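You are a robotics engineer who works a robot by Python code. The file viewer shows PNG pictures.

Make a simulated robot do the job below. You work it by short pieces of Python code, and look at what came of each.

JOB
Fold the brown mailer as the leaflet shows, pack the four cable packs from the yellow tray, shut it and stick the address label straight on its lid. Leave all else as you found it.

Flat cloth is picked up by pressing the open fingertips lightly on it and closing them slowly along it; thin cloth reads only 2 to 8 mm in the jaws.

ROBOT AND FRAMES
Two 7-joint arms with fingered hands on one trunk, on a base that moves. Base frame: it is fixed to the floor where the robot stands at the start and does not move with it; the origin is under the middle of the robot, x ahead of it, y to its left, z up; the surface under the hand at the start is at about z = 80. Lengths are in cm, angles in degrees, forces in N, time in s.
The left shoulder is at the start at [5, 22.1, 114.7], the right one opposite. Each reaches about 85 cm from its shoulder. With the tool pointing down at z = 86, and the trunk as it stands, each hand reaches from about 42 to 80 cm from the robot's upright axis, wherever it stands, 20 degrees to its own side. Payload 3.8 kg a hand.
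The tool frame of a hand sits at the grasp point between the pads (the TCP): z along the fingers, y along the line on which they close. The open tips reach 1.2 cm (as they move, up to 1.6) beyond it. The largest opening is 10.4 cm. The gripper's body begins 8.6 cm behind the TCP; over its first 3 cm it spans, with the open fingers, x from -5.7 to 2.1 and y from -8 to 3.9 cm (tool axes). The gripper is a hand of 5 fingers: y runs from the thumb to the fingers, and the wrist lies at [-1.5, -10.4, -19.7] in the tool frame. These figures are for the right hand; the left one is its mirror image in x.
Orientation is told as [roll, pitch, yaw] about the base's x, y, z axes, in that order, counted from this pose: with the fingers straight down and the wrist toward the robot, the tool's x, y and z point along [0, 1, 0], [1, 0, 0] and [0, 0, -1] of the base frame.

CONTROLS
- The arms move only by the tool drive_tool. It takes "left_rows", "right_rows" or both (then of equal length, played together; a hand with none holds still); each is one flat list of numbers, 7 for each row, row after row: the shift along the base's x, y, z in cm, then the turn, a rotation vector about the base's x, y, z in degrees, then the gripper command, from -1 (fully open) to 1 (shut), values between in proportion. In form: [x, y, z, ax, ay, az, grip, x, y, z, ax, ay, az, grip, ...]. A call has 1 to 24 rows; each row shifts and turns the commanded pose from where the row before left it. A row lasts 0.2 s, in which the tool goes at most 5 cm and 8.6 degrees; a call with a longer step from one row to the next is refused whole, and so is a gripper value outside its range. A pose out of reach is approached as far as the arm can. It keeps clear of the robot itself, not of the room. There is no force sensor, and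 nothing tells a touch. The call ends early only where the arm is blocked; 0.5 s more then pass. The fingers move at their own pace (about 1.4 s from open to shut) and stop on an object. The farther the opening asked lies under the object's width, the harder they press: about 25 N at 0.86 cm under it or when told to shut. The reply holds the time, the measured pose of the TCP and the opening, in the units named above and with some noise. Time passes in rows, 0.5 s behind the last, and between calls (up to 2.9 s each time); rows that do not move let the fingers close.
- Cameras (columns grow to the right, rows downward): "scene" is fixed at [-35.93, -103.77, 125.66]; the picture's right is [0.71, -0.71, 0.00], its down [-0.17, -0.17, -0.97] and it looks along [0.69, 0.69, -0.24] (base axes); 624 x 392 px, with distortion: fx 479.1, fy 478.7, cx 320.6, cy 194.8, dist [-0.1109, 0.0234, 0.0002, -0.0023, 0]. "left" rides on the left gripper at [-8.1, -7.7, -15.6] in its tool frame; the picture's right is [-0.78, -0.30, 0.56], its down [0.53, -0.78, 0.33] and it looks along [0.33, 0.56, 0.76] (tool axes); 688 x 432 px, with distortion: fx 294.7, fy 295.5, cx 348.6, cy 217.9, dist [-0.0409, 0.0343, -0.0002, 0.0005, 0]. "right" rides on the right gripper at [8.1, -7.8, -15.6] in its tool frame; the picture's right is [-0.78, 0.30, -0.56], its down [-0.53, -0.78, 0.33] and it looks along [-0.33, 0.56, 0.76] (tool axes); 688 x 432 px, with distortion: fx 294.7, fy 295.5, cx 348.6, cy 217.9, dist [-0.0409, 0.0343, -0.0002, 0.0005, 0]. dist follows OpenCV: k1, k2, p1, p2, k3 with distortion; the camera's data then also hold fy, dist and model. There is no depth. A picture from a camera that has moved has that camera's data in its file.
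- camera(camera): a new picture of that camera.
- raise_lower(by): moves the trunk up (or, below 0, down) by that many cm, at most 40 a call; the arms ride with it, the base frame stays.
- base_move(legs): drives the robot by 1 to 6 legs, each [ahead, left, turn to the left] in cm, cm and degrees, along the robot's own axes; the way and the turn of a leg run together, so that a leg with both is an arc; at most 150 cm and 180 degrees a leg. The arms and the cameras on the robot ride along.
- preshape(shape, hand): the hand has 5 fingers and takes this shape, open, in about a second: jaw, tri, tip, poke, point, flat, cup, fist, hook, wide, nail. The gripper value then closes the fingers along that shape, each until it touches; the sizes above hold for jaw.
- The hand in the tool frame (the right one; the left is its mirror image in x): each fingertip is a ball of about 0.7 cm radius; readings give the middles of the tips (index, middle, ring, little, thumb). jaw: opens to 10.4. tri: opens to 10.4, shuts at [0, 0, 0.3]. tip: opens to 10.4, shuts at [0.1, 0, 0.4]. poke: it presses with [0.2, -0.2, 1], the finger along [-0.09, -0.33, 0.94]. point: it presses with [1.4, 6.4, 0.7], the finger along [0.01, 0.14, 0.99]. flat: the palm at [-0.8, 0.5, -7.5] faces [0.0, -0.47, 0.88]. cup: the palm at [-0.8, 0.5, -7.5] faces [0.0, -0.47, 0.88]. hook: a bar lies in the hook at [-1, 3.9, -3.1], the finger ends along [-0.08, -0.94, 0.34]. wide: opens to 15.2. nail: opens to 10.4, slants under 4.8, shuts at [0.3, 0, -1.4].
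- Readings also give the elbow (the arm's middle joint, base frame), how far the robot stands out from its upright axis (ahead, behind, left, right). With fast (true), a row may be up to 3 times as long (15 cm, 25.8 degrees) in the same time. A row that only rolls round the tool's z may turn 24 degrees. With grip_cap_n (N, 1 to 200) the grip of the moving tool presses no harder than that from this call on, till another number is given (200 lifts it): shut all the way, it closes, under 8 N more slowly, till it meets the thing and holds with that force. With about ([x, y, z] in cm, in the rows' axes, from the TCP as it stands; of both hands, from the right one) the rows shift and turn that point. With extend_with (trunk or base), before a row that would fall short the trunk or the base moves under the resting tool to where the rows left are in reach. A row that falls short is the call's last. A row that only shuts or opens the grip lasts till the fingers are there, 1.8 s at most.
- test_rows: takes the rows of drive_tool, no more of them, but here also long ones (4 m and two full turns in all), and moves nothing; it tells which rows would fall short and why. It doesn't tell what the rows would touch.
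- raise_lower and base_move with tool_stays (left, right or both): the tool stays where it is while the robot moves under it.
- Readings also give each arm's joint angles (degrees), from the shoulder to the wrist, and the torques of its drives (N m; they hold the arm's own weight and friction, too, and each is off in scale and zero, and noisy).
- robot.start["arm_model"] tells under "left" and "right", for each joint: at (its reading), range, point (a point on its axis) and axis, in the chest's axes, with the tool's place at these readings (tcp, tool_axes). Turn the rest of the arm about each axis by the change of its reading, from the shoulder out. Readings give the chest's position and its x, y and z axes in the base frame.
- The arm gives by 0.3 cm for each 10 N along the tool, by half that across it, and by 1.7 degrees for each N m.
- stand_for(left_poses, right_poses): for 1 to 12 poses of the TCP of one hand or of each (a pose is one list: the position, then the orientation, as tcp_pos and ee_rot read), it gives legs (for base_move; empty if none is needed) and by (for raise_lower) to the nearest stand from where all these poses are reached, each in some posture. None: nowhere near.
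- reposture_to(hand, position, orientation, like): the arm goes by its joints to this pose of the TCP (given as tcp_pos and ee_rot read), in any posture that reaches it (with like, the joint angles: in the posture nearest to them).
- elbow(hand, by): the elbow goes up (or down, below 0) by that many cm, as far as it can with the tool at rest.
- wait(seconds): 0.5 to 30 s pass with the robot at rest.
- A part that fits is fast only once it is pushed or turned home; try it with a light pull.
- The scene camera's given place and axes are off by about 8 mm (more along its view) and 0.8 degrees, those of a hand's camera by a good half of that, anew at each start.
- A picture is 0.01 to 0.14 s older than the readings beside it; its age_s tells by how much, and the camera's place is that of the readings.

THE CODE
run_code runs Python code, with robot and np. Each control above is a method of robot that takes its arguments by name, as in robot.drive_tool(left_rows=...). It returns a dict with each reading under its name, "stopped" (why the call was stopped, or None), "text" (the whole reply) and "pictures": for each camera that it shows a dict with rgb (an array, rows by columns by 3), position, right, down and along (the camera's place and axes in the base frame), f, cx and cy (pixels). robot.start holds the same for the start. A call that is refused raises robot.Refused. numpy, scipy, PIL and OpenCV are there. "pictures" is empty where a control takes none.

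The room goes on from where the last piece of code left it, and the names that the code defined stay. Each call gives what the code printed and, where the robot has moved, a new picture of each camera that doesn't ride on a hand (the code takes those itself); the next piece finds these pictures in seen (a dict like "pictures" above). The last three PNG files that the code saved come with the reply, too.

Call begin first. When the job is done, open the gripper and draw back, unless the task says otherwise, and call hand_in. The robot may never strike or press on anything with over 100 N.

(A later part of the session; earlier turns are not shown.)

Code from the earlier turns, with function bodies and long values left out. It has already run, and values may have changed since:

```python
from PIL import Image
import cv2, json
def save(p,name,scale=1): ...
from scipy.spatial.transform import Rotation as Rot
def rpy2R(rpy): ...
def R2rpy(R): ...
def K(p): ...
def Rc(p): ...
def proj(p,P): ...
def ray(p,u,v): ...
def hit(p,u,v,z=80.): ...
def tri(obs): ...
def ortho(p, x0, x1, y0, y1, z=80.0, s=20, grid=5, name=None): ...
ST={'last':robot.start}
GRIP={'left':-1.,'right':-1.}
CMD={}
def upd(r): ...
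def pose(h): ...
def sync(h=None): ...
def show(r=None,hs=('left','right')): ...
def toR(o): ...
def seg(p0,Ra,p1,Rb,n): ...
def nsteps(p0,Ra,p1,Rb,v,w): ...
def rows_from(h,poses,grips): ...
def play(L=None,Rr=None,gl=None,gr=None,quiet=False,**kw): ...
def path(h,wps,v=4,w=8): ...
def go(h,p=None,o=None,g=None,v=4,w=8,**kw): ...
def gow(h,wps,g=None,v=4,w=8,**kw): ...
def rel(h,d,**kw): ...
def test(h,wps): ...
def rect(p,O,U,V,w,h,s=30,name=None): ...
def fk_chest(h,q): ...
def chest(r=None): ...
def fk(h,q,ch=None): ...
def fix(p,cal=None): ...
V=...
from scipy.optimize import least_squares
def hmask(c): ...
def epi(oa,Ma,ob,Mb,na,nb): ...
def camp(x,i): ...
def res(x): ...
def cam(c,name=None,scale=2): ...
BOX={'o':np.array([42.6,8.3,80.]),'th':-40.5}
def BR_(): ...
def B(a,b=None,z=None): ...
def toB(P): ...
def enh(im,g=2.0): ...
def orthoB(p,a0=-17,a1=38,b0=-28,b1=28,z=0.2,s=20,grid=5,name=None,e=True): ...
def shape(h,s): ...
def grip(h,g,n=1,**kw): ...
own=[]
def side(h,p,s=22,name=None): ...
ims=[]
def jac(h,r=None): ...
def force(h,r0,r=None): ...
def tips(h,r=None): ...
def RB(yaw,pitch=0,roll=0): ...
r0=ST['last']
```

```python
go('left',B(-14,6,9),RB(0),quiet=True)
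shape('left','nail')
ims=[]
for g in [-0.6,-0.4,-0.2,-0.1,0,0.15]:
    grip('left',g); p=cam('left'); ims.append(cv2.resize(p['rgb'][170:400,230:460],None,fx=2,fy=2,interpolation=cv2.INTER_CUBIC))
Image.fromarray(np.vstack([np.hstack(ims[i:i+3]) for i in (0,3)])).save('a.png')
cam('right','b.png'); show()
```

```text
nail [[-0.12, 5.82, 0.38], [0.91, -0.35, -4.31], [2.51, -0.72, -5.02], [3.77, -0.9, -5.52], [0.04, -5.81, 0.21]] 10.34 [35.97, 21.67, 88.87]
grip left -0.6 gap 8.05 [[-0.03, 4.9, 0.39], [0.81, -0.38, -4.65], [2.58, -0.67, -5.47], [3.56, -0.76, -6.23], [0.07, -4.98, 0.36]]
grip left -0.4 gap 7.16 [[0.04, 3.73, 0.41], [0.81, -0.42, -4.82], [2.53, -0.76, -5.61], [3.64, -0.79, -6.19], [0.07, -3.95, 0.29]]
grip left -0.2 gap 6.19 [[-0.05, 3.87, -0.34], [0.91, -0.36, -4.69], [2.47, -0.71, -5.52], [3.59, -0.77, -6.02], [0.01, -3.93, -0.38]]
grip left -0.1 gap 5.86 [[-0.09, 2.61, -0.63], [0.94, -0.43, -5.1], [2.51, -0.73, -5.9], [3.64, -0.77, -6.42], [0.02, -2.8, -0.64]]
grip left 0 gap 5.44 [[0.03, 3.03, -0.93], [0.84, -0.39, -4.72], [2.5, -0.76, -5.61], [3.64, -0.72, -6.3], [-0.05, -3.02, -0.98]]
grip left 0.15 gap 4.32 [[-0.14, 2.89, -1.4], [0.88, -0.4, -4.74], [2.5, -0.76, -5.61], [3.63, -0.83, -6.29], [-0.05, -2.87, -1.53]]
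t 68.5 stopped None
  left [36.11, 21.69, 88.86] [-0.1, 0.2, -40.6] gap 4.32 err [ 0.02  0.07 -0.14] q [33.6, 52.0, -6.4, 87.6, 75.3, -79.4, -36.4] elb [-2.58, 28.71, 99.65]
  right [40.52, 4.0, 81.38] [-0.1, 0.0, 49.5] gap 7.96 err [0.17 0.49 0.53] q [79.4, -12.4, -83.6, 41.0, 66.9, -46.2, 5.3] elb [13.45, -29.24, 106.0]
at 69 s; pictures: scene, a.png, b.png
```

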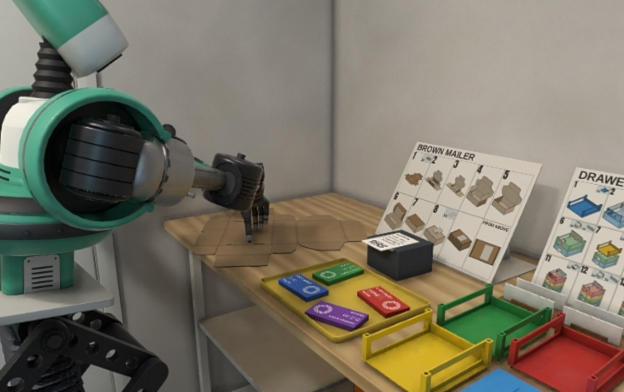

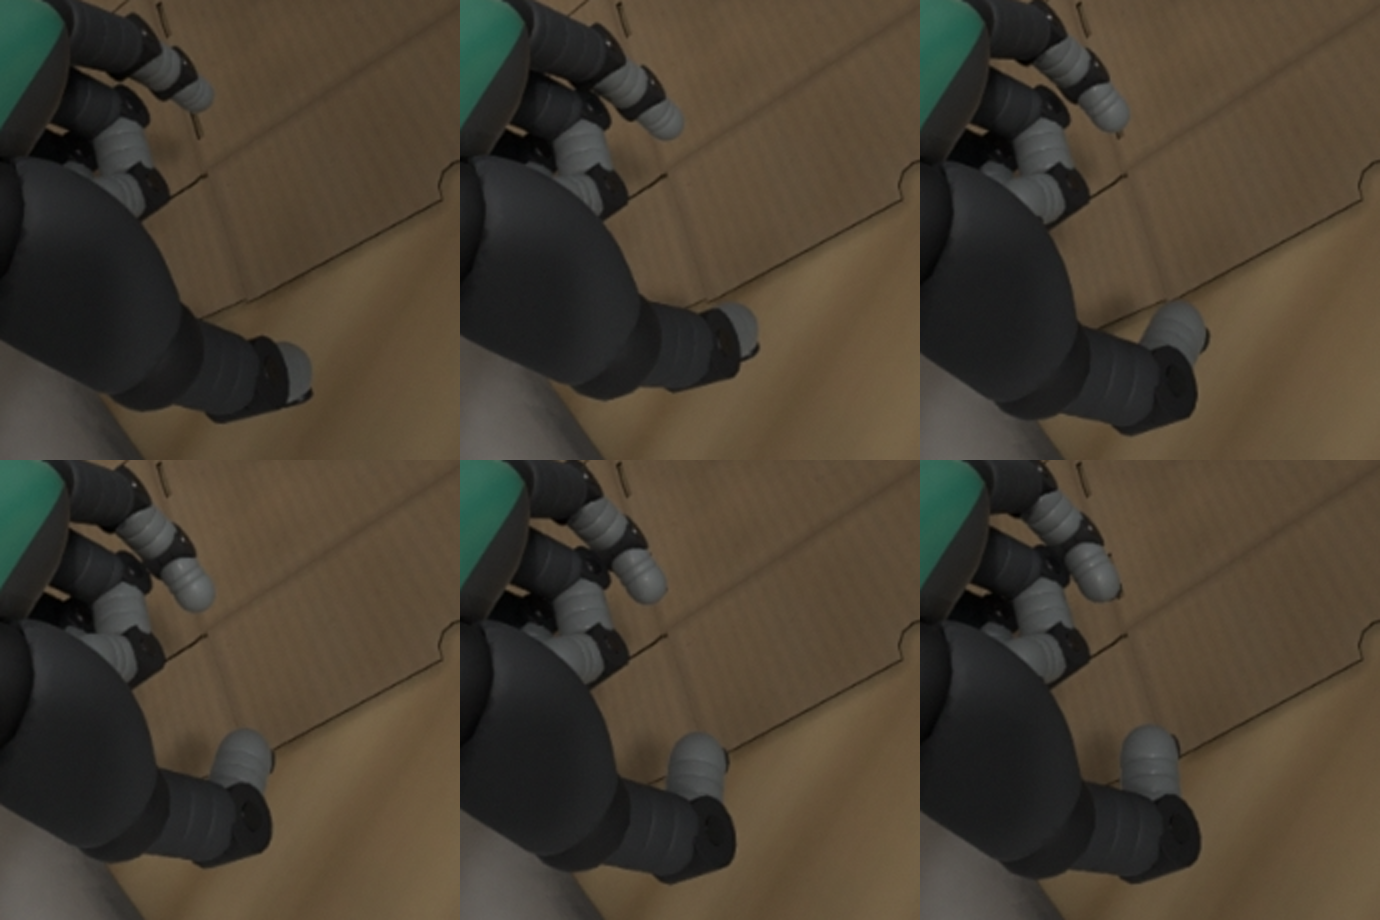

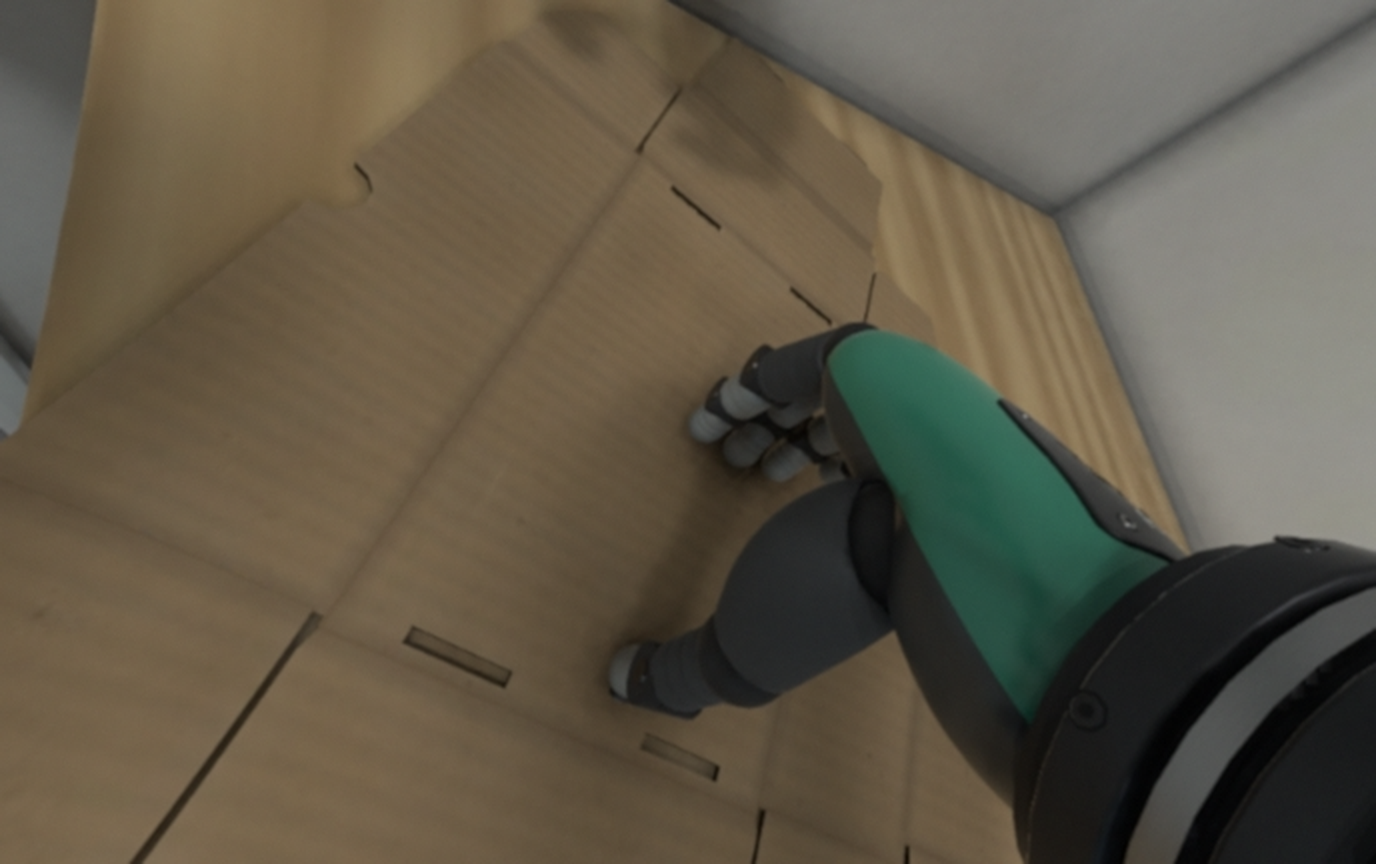

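```python
def at(tp,P,R): return np.array(P,float)-R@np.array(tp,float)
def touch(h,d,F=3,step=0.12,nmax=15,verbose=True,r0=None):
    d=np.array(d,float); d/=np.linalg.norm(d); r0=r0 or ST['last']
    for i in range(nmax):
        r=rel(h,d*step,quiet=True); f=force(h,r0)
        if verbose: print('  ',toB(CMD[h][0]).round(2),(np.array(r[h+'_tcp_pos'])-CMD[h][0]).round(2),(f@BR_()).round(1),'idx',toB(tips(h)[0]).round(2),'th',toB(tips(h)[4]).round(2))
        if -f@d>F or r['stopped']: return True
    return False
TH=np.array([-0.05,-2.87,-1.53])
R=RB(0,-5)
go('left',at(TH,B(-16.3,6,1.8),R),R,v=2)
r0=ST['last']
touch('left',[0,0,-1],F=2.5)
print('slide')
touch('left',BR_()[:,0],F=7,step=0.4,nmax=8,r0=r0)
cam('left','a.png');cam('right','b.png');
```

```text
t 70.0 stopped None
  left [36.75, 21.07, 80.35] [-0.3, -4.7, -40.5] gap 4.33 err [ 0.1  -0.14 -0.18] q [25.9, 46.5, -5.3, 81.9, 75.6, -68.2, -46.2] elb [-3.86, 26.96, 96.32]
   [-13.31   6.05   0.41] [ 0.02 -0.08 -0.17] [ 0.1 -0.  -0.2] idx [-10.48   5.87   1.87] th [-16.32   5.93   1.51]
   [-13.31   6.05   0.29] [ 0.08 -0.06 -0.08] [ 1.7  0.4 -1.6] idx [-10.44   5.92   1.84] th [-16.28   5.98   1.48]
   [-13.31   6.05   0.17] [ 0.07 -0.03 -0.03] [ 0.8  0.1 -0.9] idx [-10.47   5.94   1.77] th [-16.31   6.     1.41]
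   [-13.31   6.05   0.05] [ 0.22  0.02 -0.06] [ 0.5  0.3 -0.7] idx [-10.39   6.08   1.62] th [-16.23   6.14   1.26]
   [-13.31   6.05  -0.07] [ 0.25  0.08 -0.07] [ 0.1 -0.2  0.1] idx [-10.41   6.14   1.49] th [-16.25   6.21   1.13]
   [-13.31   6.05  -0.19] [ 0.12 -0.06 -0.11] [ 0.4  0.3 -0.9] idx [-10.41   5.95   1.33] th [-16.25   6.01   0.98]
   [-13.31   6.05  -0.31] [ 0.2  -0.06 -0.15] [0.  0.4 0.4] idx [-10.35   6.     1.17] th [-16.19   6.06   0.82]
   [-13.31   6.05  -0.43] [0.05 0.06 0.02] [ 0.9 -0.   0.5] idx [-10.54   6.     1.22] th [-16.33   6.12   0.89]
   [-13.31   6.05  -0.55] [0.04 0.07 0.12] [1.  1.  2.6] idx [-10.56   5.98   1.2 ] th [-16.43   6.15   0.85]
slide
   [-12.91   6.05  -0.55] [0.03 0.05 0.16] [-1.8  1.6  4. ] idx [-10.16   5.96   1.24] th [-16.12   5.96   0.84]
   [-12.51   6.05  -0.55] [0.02 0.11 0.01] [-1.7  0.4  3.4] idx [-9.81  6.    1.11] th [-15.82   5.99   0.67]
   [-12.11   6.05  -0.55] [-0.1   0.11  0.17] [-1.  -0.3  3.1] idx [-9.5   5.93  1.26] th [-15.4    6.     0.86]
   [-11.71   6.05  -0.55] [-0.02  0.03  0.17] [-1.2  0.1  3.3] idx [-8.98  5.92  1.26] th [-14.89   5.99   0.86]
   [-11.31   6.05  -0.55] [-0.13  0.09  0.22] [-5.8  1.   4.1] idx [-8.7   5.89  1.31] th [-14.6    5.94   0.91]
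   [-10.91   6.05  -0.55] [-0.04  0.22  0.21] [-5.9  1.2  3.3] idx [-8.32  6.05  1.3 ] th [-14.22   6.1    0.9 ]
   [-10.51   6.05  -0.55] [-0.03  0.23  0.13] [-7.   1.2  3.3] idx [-7.92  6.07  1.22] th [-13.78   6.14   0.88]
at 79 s; pictures: scene, a.png, b.png
```

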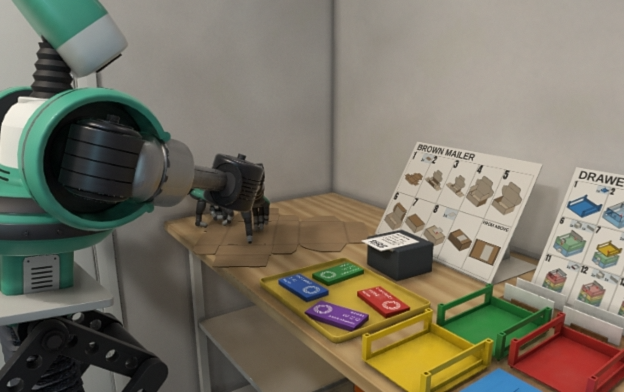

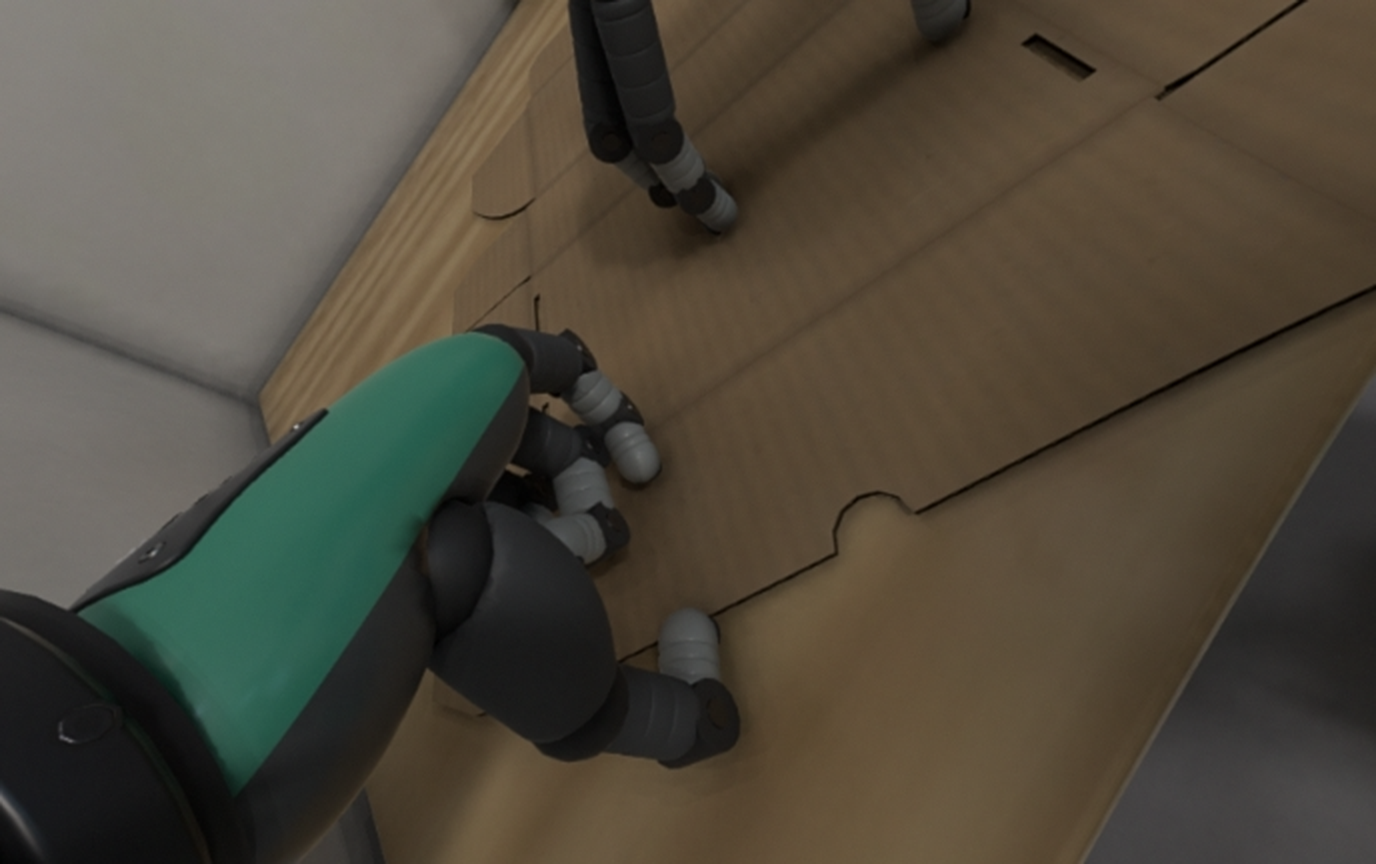

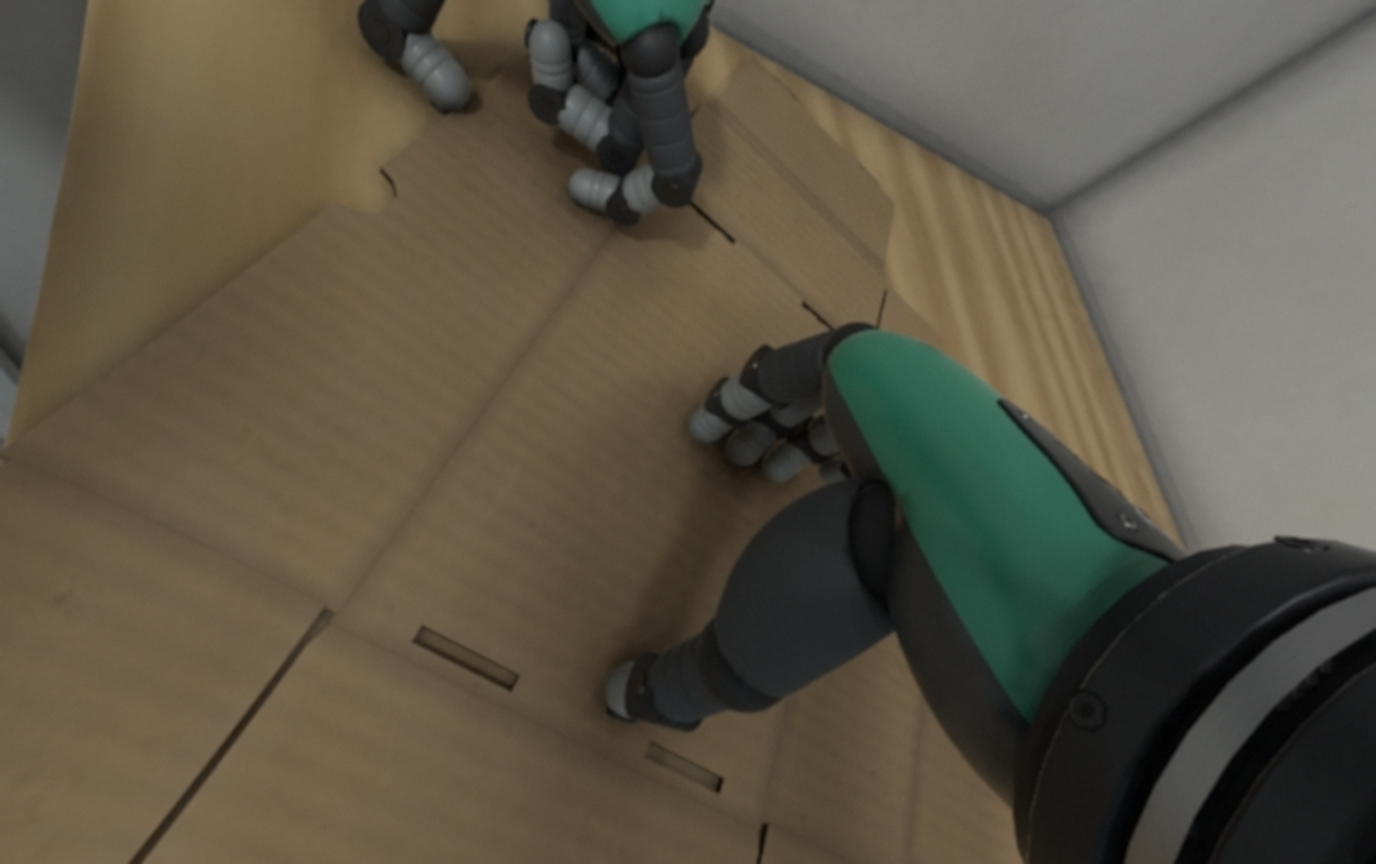

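```python
def crop(p,P,w=110,s=3):
    u,v=proj(p,P)[0]; M=np.array([[s,0,w*s-u*s],[0,s,w*s-v*s]],float)
    im=cv2.warpAffine(p['rgb'],M,(2*w*s,2*w*s),flags=cv2.INTER_CUBIC)
    return (255*(im/255.)**0.75).astype(np.uint8)
def sheet(ims,n=3,name='a.png'):
    ims=list(ims)
    while len(ims)%n: ims.append(np.zeros_like(ims[0]))
    Image.fromarray(np.vstack([np.hstack(ims[i:i+n]) for i in range(0,len(ims),n)])).save(name)
ims=[]
for da,dz in [(0.1,0.35),(0.1,0.35),(0.15,0.4),(0.2,0.5)]:
    r=rel('left',BR_()@np.array([da,0,dz]),quiet=True)
    print((force('left',r0)@BR_()).round(1),toB(tips('left')[4]).round(2))
    ims.append(crop(cam('left'),tips('left')[4],80,3))
sheet(ims,2); cam('right','b.png');
```

```text
[-5.8  2.7 -0.9] [-13.72   6.11   0.93]
[-5.1  2.  -1.3] [-13.52   6.22   1.32]
[-4.7  1.8 -1.3] [-13.37   6.1    1.68]
[-1.1 -0.2 -0. ] [-12.79   5.75   2.19]
at 82 s; pictures: scene, a.png, b.png
```

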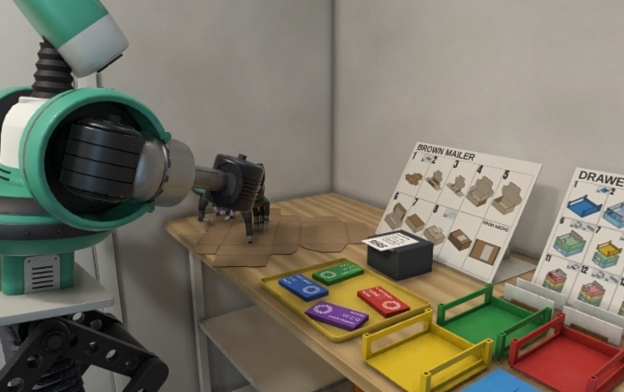

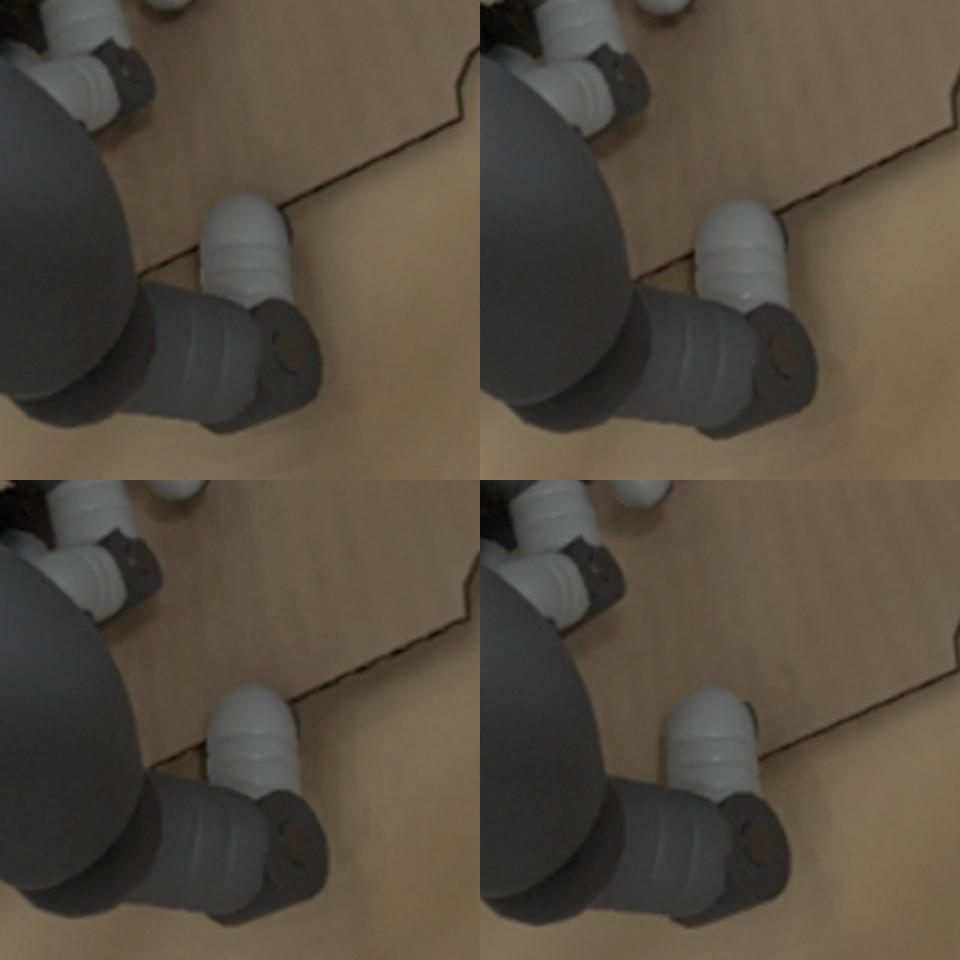

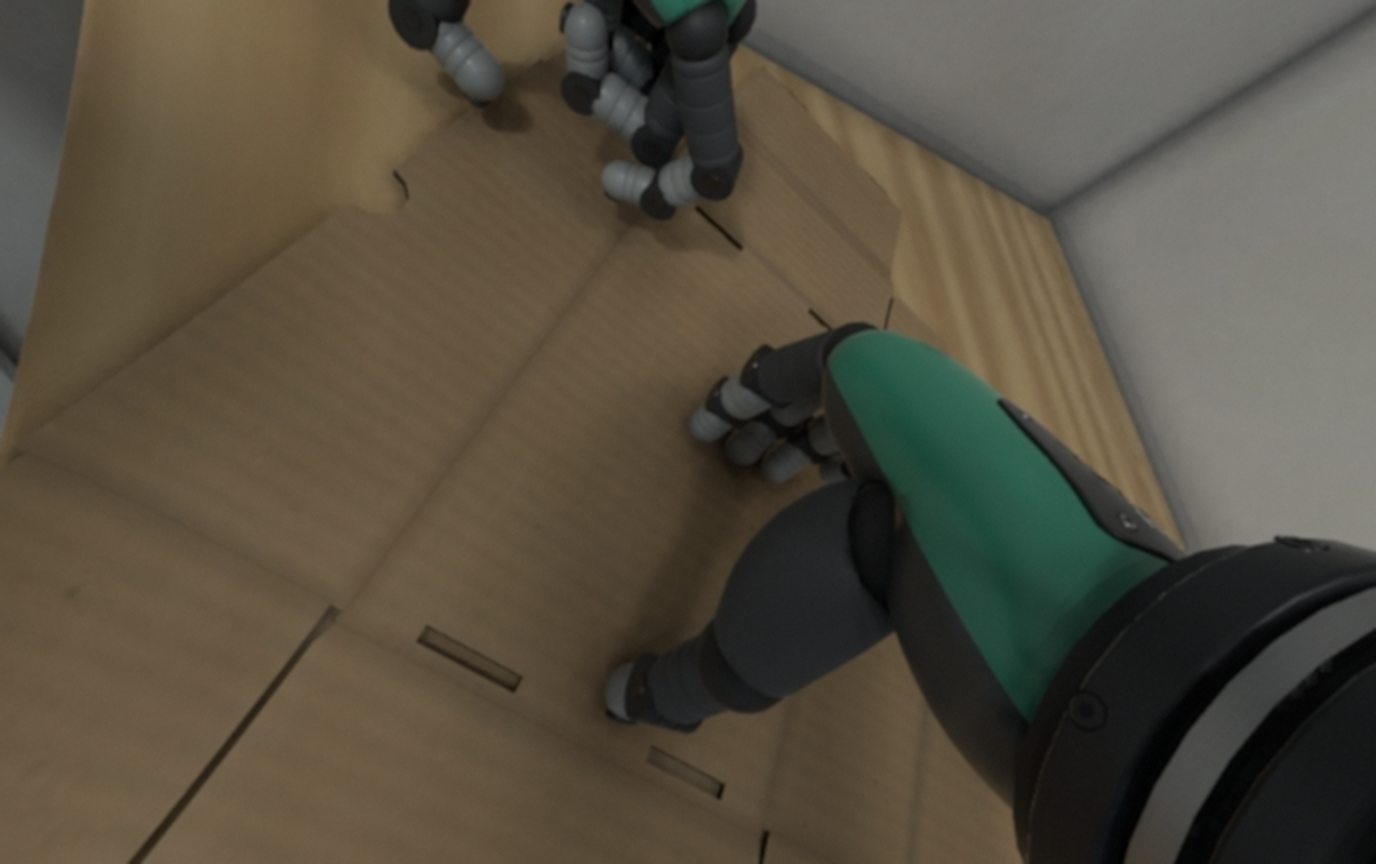

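```python
def mir(P): return [(a,-b) for a,b in P]
earF=[(-7.4,11),(-7.4,17.75),(-12.4,17.75),(-13.7,15.3),(-14.0,11)]
earB=[(7.4,11),(7.4,17.75),(12.5,17.75),(13.7,15.3),(13.9,11)]
sideP=[(-7.15,11.3),(-7.15,18.4),(7.15,18.4),(7.15,11.3)]
spineP=[(-6.9,18.4),(-6.9,19.05),(6.9,19.05),(6.9,18.4)]
innP=[(-6.9,19.05),(-6.6,26),(-4.9,26),(-4.8,26.2),(-2.8,26.2),(-2.7,26),(2.7,26),(2.8,26.2),(4.8,26.2),(4.9,26),(6.6,26),(6.9,19.05)]
dustP=[(14.4,10.2),(15.0,12.2),(17,14.4),(20.4,16.5),(25.3,16.4),(27.3,10.2)]
PAN={'base':(None,None,None,[(-7.15,-11.3),(-7.15,11.3),(7.15,11.3),(7.15,-11.3)]),
 'F':('base',(-7.15,0),(0,1),[(-7.15,-11),(-14.3,-11),(-14.3,-1),(-13.3,0),(-14.3,1),(-14.3,11),(-7.15,11)]),
 'K':('base',(7.15,0),(0,-1),[(7.15,-11),(14.2,-11),(14.2,11),(7.15,11)]),
 'lid':('K',(14.2,0),(0,-1),[(14.2,-10.2),(28.1,-10.2),(28.1,10.2),(14.2,10.2)]),
 'tuck':('lid',(28.1,0),(0,-1),[(28.1,-9.8),(33,-9.6),(34.5,-8),(34.5,8),(33,9.6),(28.1,9.8)])}
for s,n in((1,'L'),(-1,'R')):
    m=(lambda P:P) if s>0 else mir
    PAN['eF'+n]=('F',(0,11*s),(s,0),m(earF)); PAN['eK'+n]=('K',(0,11*s),(s,0),m(earB))
    PAN['S'+n]=('base',(0,11.3*s),(s,0),m(sideP)); PAN['P'+n]=('S'+n,(0,18.4*s),(s,0),m(spineP)); PAN['I'+n]=('P'+n,(0,19.05*s),(s,0),m(innP))
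    PAN['D'+n]=('lid',(0,10.2*s),(s,0),m(dustP))
SLOTS=[[(sa*2.3,sb*10.42),(sa*5.3,sb*10.42),(sa*5.3,sb*10.9),(sa*2.3,sb*10.9)] for sa in(1,-1) for sb in(1,-1)]
ANG={k:0. for k in PAN}
ZH=0.15
def ptf(k,ang=None):
    ang=ang or ANG
    if k=='base': return np.eye(3),np.zeros(3)
    par,h,ax,_=PAN[k]; Rp,tp=ptf(par,ang); h=np.array([*h,ZH]); Ri=Rot.from_rotvec(np.array([*ax,0.])*np.radians(ang[k])).as_matrix()
    return Rp@Ri,Rp@(h-Ri@h)+tp
def pp(k,P,ang=None,off=0.):
    R,t=ptf(k,ang); P=np.atleast_2d(np.array(P,float)); return np.c_[P,np.full(len(P),ZH+off)]@R.T+t
def overlay(p,name=None,s=2,ang=None,keys=None,gam=0.75):
    im=cv2.resize(p['rgb'],None,fx=s,fy=s,interpolation=cv2.INTER_CUBIC); im=(255*(im/255.)**gam).astype(np.uint8).copy()
    polys=[(k,PAN[k][3]) for k in (keys or PAN)]+[('base',q) for q in SLOTS]
    for k,P in polys:
        Q=pp(k,P,ang); Q=np.vstack([Q,Q[:1]]); D=np.vstack([np.linspace(Q[i],Q[i+1],max(2,int(np.linalg.norm(Q[i+1]-Q[i])*2))) for i in range(len(Q)-1)])
        for u,v in (proj(p,B(D))+0.5)*s-0.5:
            if abs(u)<5000 and abs(v)<5000: cv2.circle(im,(int(round(u)),int(round(v))),1,(0,255,255),-1)
    if name: Image.fromarray(im).save(name)
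    return im
def fitbox(obs,free=(),pose_=True,s=2):
    # obs: (picture, panel, (a,b), u, v) with u,v in the 2x picture
    x0=[BOX['o'][0],BOX['o'][1],BOX['th']]+[ANG[k] for k in free]
    def setx(x):
        if pose_: BOX['o']=np.array([x[0],x[1],80.]); BOX['th']=x[2]
        for k,v in zip(free,x[3:]): ANG[k]=v
    def f(x):
        setx(x); return np.concatenate([proj(p,B(pp(k,ab)))[0]-((np.array([u,v])+0.5)/s-0.5) for p,k,ab,u,v in obs]+[(np.array(x)-x0)*1e-3])
    so=least_squares(f,x0); setx(so.x); print('box',BOX['o'].round(2),round(BOX['th'],1),{k:round(ANG[k],1) for k in free},'res',so.fun[:2*len(obs)].round(1))
play(L=path('left',[(B(-14,8,20),RB(15))]),Rr=path('right',[(CMD['right'][0]+[0,0,4],None),([33,-22,98],[0,0,30])]))
r=upd(robot.base_move(legs=[[2,0,10]])); sync(); show()
pL=cam('left');pR=cam('right'); overlay(pL,'a.png'); ortho(pL,15,65,-25,45,s=16,name='b.png'); ortho(V[3],15,65,-45,25,s=16,name='c.png');
```

```text
t 83.9 stopped None
  left [37.37, 23.33, 99.86] [-0.2, 0.1, -25.5] gap 4.41 err [-0.02  0.19 -0.14] q [46.8, 54.4, -7.0, 90.0, 69.6, -87.8, -16.9] elb [0.12, 29.44, 103.29]
  right [32.97, -21.85, 97.9] [0.0, -0.3, 30.2] gap 8.43 err [-0.03  0.15 -0.1 ] q [92.3, 45.3, -78.9, 112.9, 66.1, -68.4, 39.6] elb [9.45, -57.03, 113.34]
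t 87.0 stopped stopped in leg 1: the robot was blocked (the scanner: something stands in an arm's way); the commanded pose is now the measured one
  left [34.46, 28.38, 99.87] [-0.4, 0.0, -20.2] gap 4.41 err [0. 0. 0.] q [46.8, 54.4, -7.0, 90.0, 69.6, -87.8, -16.9] elb [-3.11, 30.88, 102.94]
  right [34.32, -16.89, 97.88] [-0.2, -0.1, 35.5] gap 8.43 err [0. 0. 0.] q [92.3, 45.2, -78.9, 112.8, 66.2, -68.5, 39.5] elb [13.92, -54.1, 113.26]
at 87 s; pictures: scene, a.png, b.png, c.png
```

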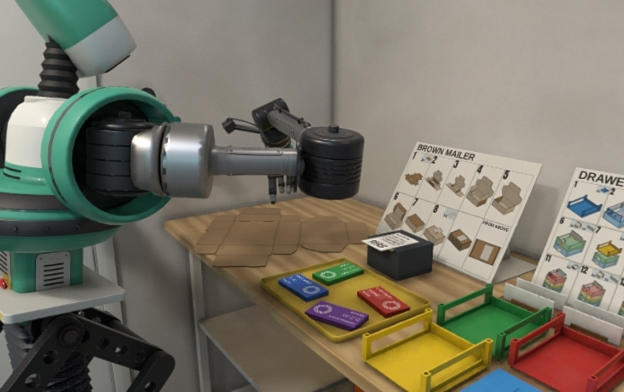

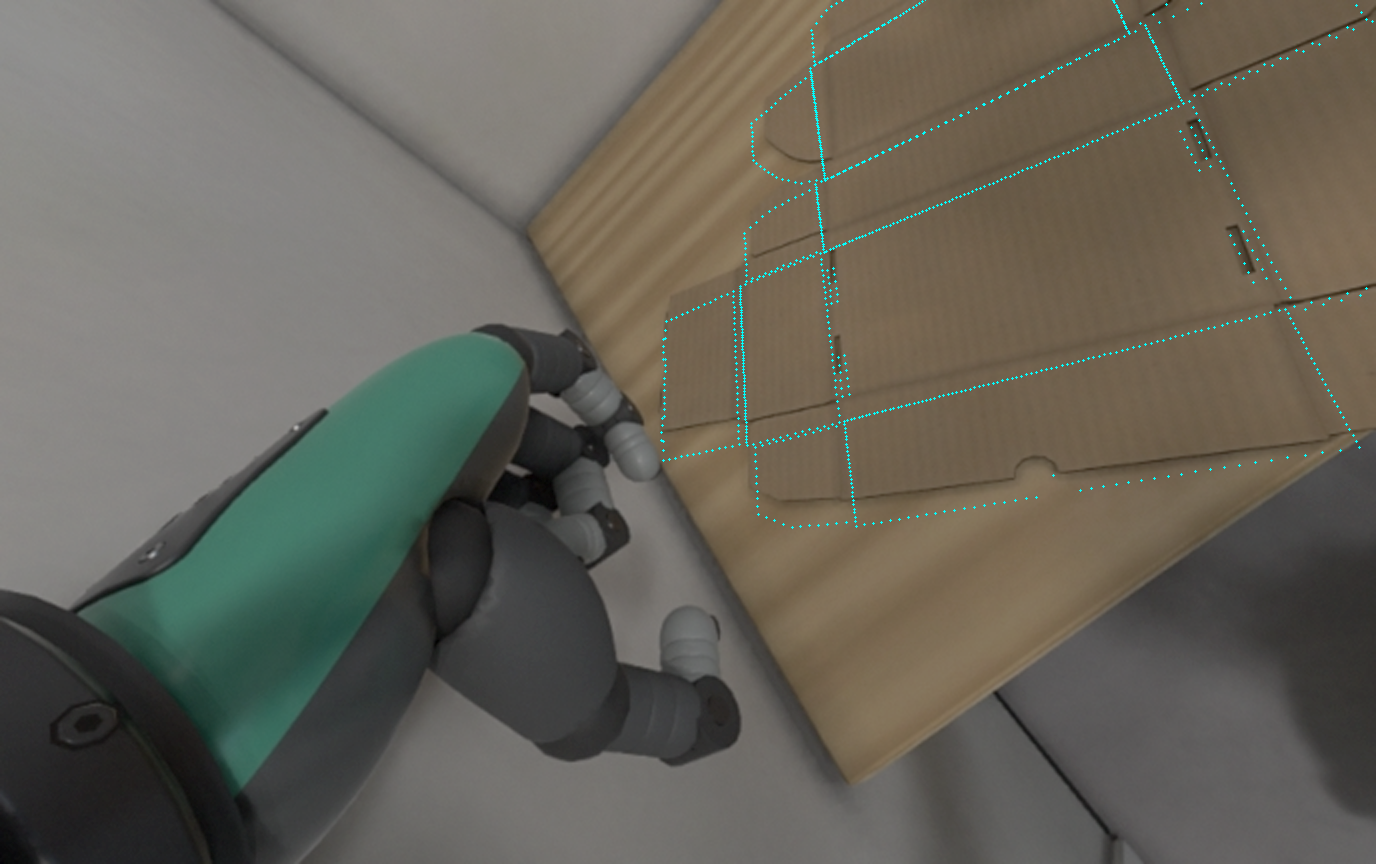

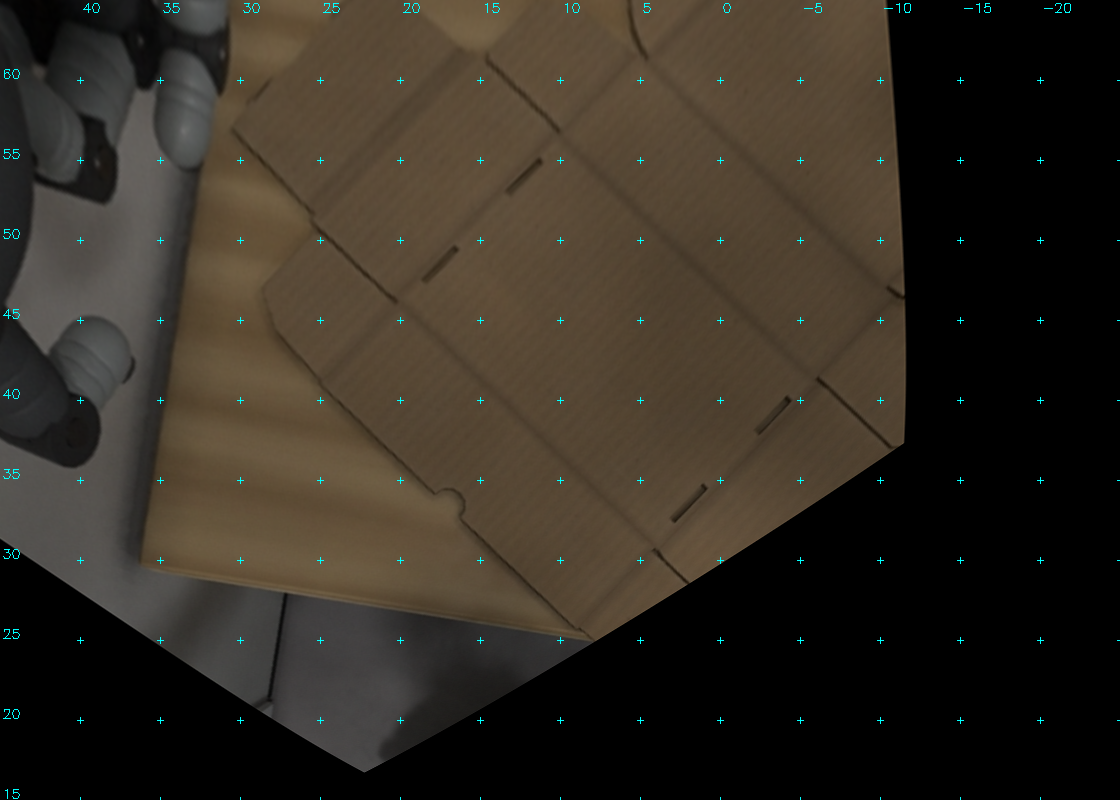

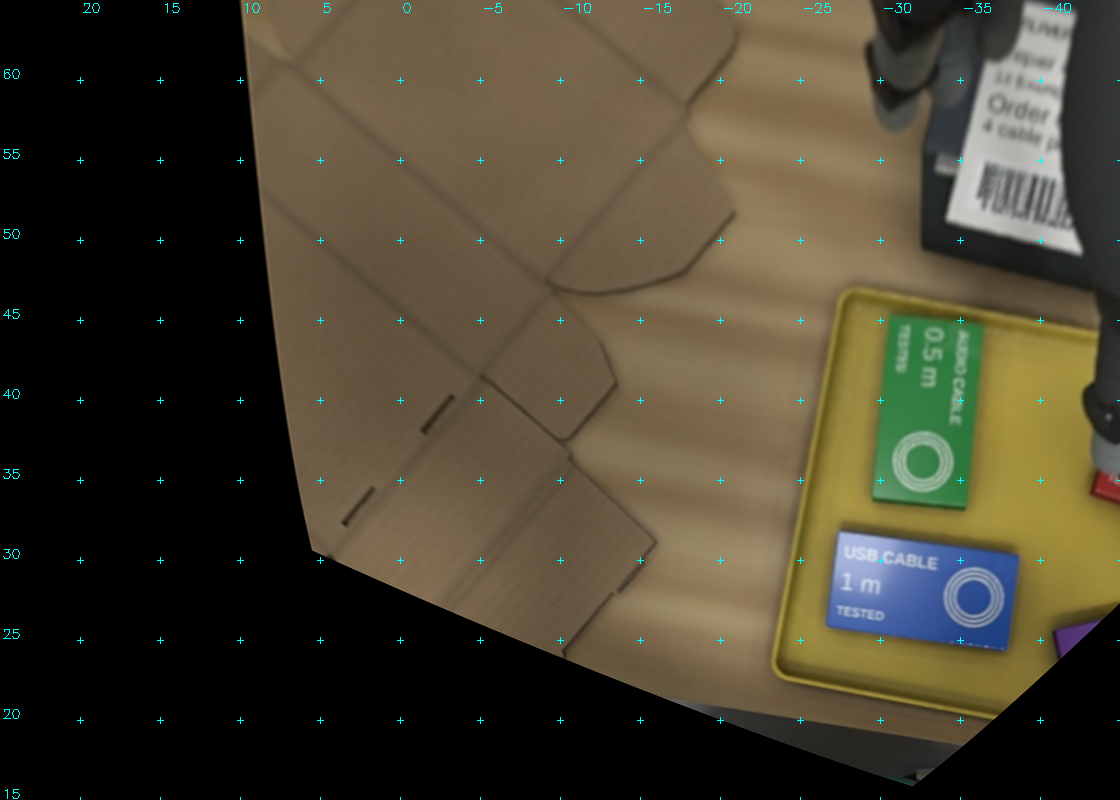

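```python
TA=np.radians(-8.7); TU=np.array([np.cos(TA),np.sin(TA),0]); TV=np.array([-np.sin(TA),np.cos(TA),0]); TO=np.array([23.75,0,80.])
def T(u,v,z=0): return TO+u*TU+v*TV+np.array([0,0,z])
def toT(P): P=np.array(P,float)-TO; return np.stack([P@TU,P@TV,P[...,2]],-1)
from scipy.optimize import minimize
from scipy.ndimage import map_coordinates
def autofit(ps,rng=2.0,ra=6):
    pts=[(sa*a,sb*10.66) for sa in(1,-1) for sb in(1,-1) for a in np.linspace(2.5,5.1,7)]
    neg=[(sa*a,sb*10.66) for sa in(1,-1) for sb in(1,-1) for a in (1.5,1.8,5.8,6.1)]
    P=np.c_[np.array(pts+neg),np.full(len(pts+neg),0.12)]; w=np.r_[np.ones(len(pts)),-np.ones(len(neg))]
    G=[]
    for p in ps:
        g=np.log(cv2.cvtColor(p['rgb'],cv2.COLOR_RGB2GRAY).astype(np.float32)+3)
        G.append(np.clip(cv2.GaussianBlur(g,(0,0),5)-cv2.GaussianBlur(g,(0,0),1.6),-.03,.2))
    def sc(x):
        W=np.array([x[0],x[1],80])+P@Rot.from_euler('z',x[2],degrees=True).as_matrix().T
        return -sum(w@map_coordinates(g,proj(p,W)[:,::-1].T,order=1) for p,g in zip(ps,G))
    x0=np.array([*BOX['o'][:2],BOX['th']]); c=[x0+[i,j,k] for i in np.arange(-rng,rng+.01,.3) for j in np.arange(-rng,rng+.01,.3) for k in np.arange(-ra,ra+.01,1.5)]
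    s=[sc(x) for x in c]; x=c[int(np.argmin(s))]
    o=minimize(sc,x,method='Nelder-Mead',options={'initial_simplex':[x,x+[.15,0,0],x+[0,.15,0],x+[0,0,.8]]})
    BOX['o']=np.array([o.x[0],o.x[1],80.]); BOX['th']=float(o.x[2]); print('box',o.x.round(2),'T',toT(BOX['o']).round(1),'score',round(-o.fun,2))
BOX['o']=np.array([43.7,7.1,80]);BOX['th']=-43.4; autofit([pL])
def dragpath(h,o1,th1,v=1.5,w=3):
    p,R=CMD[h]; pb=toB(p); Rb=BR_().T@R; o0=BOX['o'].copy(); t0=BOX['th']; o1=np.array(o1,float)
    n=max(1,int(np.ceil(max(np.linalg.norm(o1-o0)/v,abs(th1-t0)/w)))); out=[]
    for i in range(1,n+1):
        Q=Rot.from_euler('z',t0+(th1-t0)*i/n,degrees=True).as_matrix(); out.append((o0+(o1-o0)*i/n+Q@pb,Q@Rb))
    return out
def drag(h,o1,th1,**kw):
    ps=dragpath(h,o1,th1,**kw); r=play(L=ps) if h=='left' else play(Rr=ps)
    BOX['o']=np.array(o1,float); BOX['th']=th1; return r
go('left',[24,18,102],[0,0,-30])
gow('right',[(B(3,-3,10),RB(72)),(B(3,-3,1.9),None)])
r0=ST['last']; touch('right',[0,0,-1],F=7,step=0.2)
print(test('right',dragpath('right',T(10.3,6.5),-25))[:200])
drag('right',T(10.3,6.5),-25)
pL=cam('left');pR=cam('right'); autofit([pL,pR]); overlay(pL,'a.png'); overlay(pR,'b.png');
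```

```text
box [ 43.7    7.08 -43.68] T [18.7 10.   0. ] score 4.69
t 88.9 stopped None
  left [23.98, 18.25, 102.19] [-0.1, -0.1, -30.0] gap 4.41 err [-0.02  0.25  0.19] q [25.5, 59.0, 10.5, 120.9, 80.0, -92.5, -5.6] elb [-9.56, 32.1, 101.48]
t 91.8 stopped None
  right [43.68, 2.76, 81.97] [0.0, -0.2, 28.4] gap 8.43 err [-0.12 -0.08  0.07] q [82.0, -3.3, -88.5, 52.4, 51.2, -52.4, 43.0] elb [16.97, -30.65, 106.94]
   [ 3.  -3.   1.7] [-0.21 -0.07  0.04] [ 0.3 -1.2  0.9] idx [3.92 1.65 1.4 ] th [ 1.3  -7.94  1.4 ]
   [ 3.  -3.   1.5] [-0.17 -0.06  0.14] [ 0.3 -1.   0.8] idx [3.94 1.69 1.3 ] th [ 1.32 -7.9   1.3 ]
   [ 3.  -3.   1.3] [-0.03 -0.12  0.12] [ 0.7  0.2 -0.3] idx [4.08 1.74 1.08] th [ 1.47 -7.85  1.08]
   [ 3.  -3.   1.1] [-0.07 -0.12  0.27] [ 0.3 -0.5  3.8] idx [4.04 1.72 1.05] th [ 1.46 -7.88  1.01]
   [ 3.  -3.   0.9] [-0.05 -0.15  0.44] [ 0.5 -0.9  6.5] idx [4.07 1.71 1.03] th [ 1.49 -7.89  0.97]
   [ 3.  -3.   0.7] [-0.03 -0.17  0.65] [ 1.  -1.  10.9] idx [4.12 1.71 1.07] th [ 1.5  -7.88  0.95]
every row is in reach
right fingertips at the last pose, as now bent (base frame): [[39.2, 4.6, 80.4], [40.5, 3.5, 80.4], [41.7, 2.3, 80.8], [42.9, 1.4, 82.3], [32.9, -3.0, 80.5]]
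t 96.5 stopped None
  right [36.74, 0.78, 81.38] [-0.3, -0.7, 46.9] gap 8.55 err [ 0.37 -0.1   0.68] q [80.4, 11.0, -90.1, 77.0, 53.7, -49.8, 33.7] elb [17.82, -38.1, 105.92]
box [ 35.56   6.79 -20.99] T [10.6  8.5  0. ] score 1.82
at 96 s; pictures: scene, a.png, b.png
```

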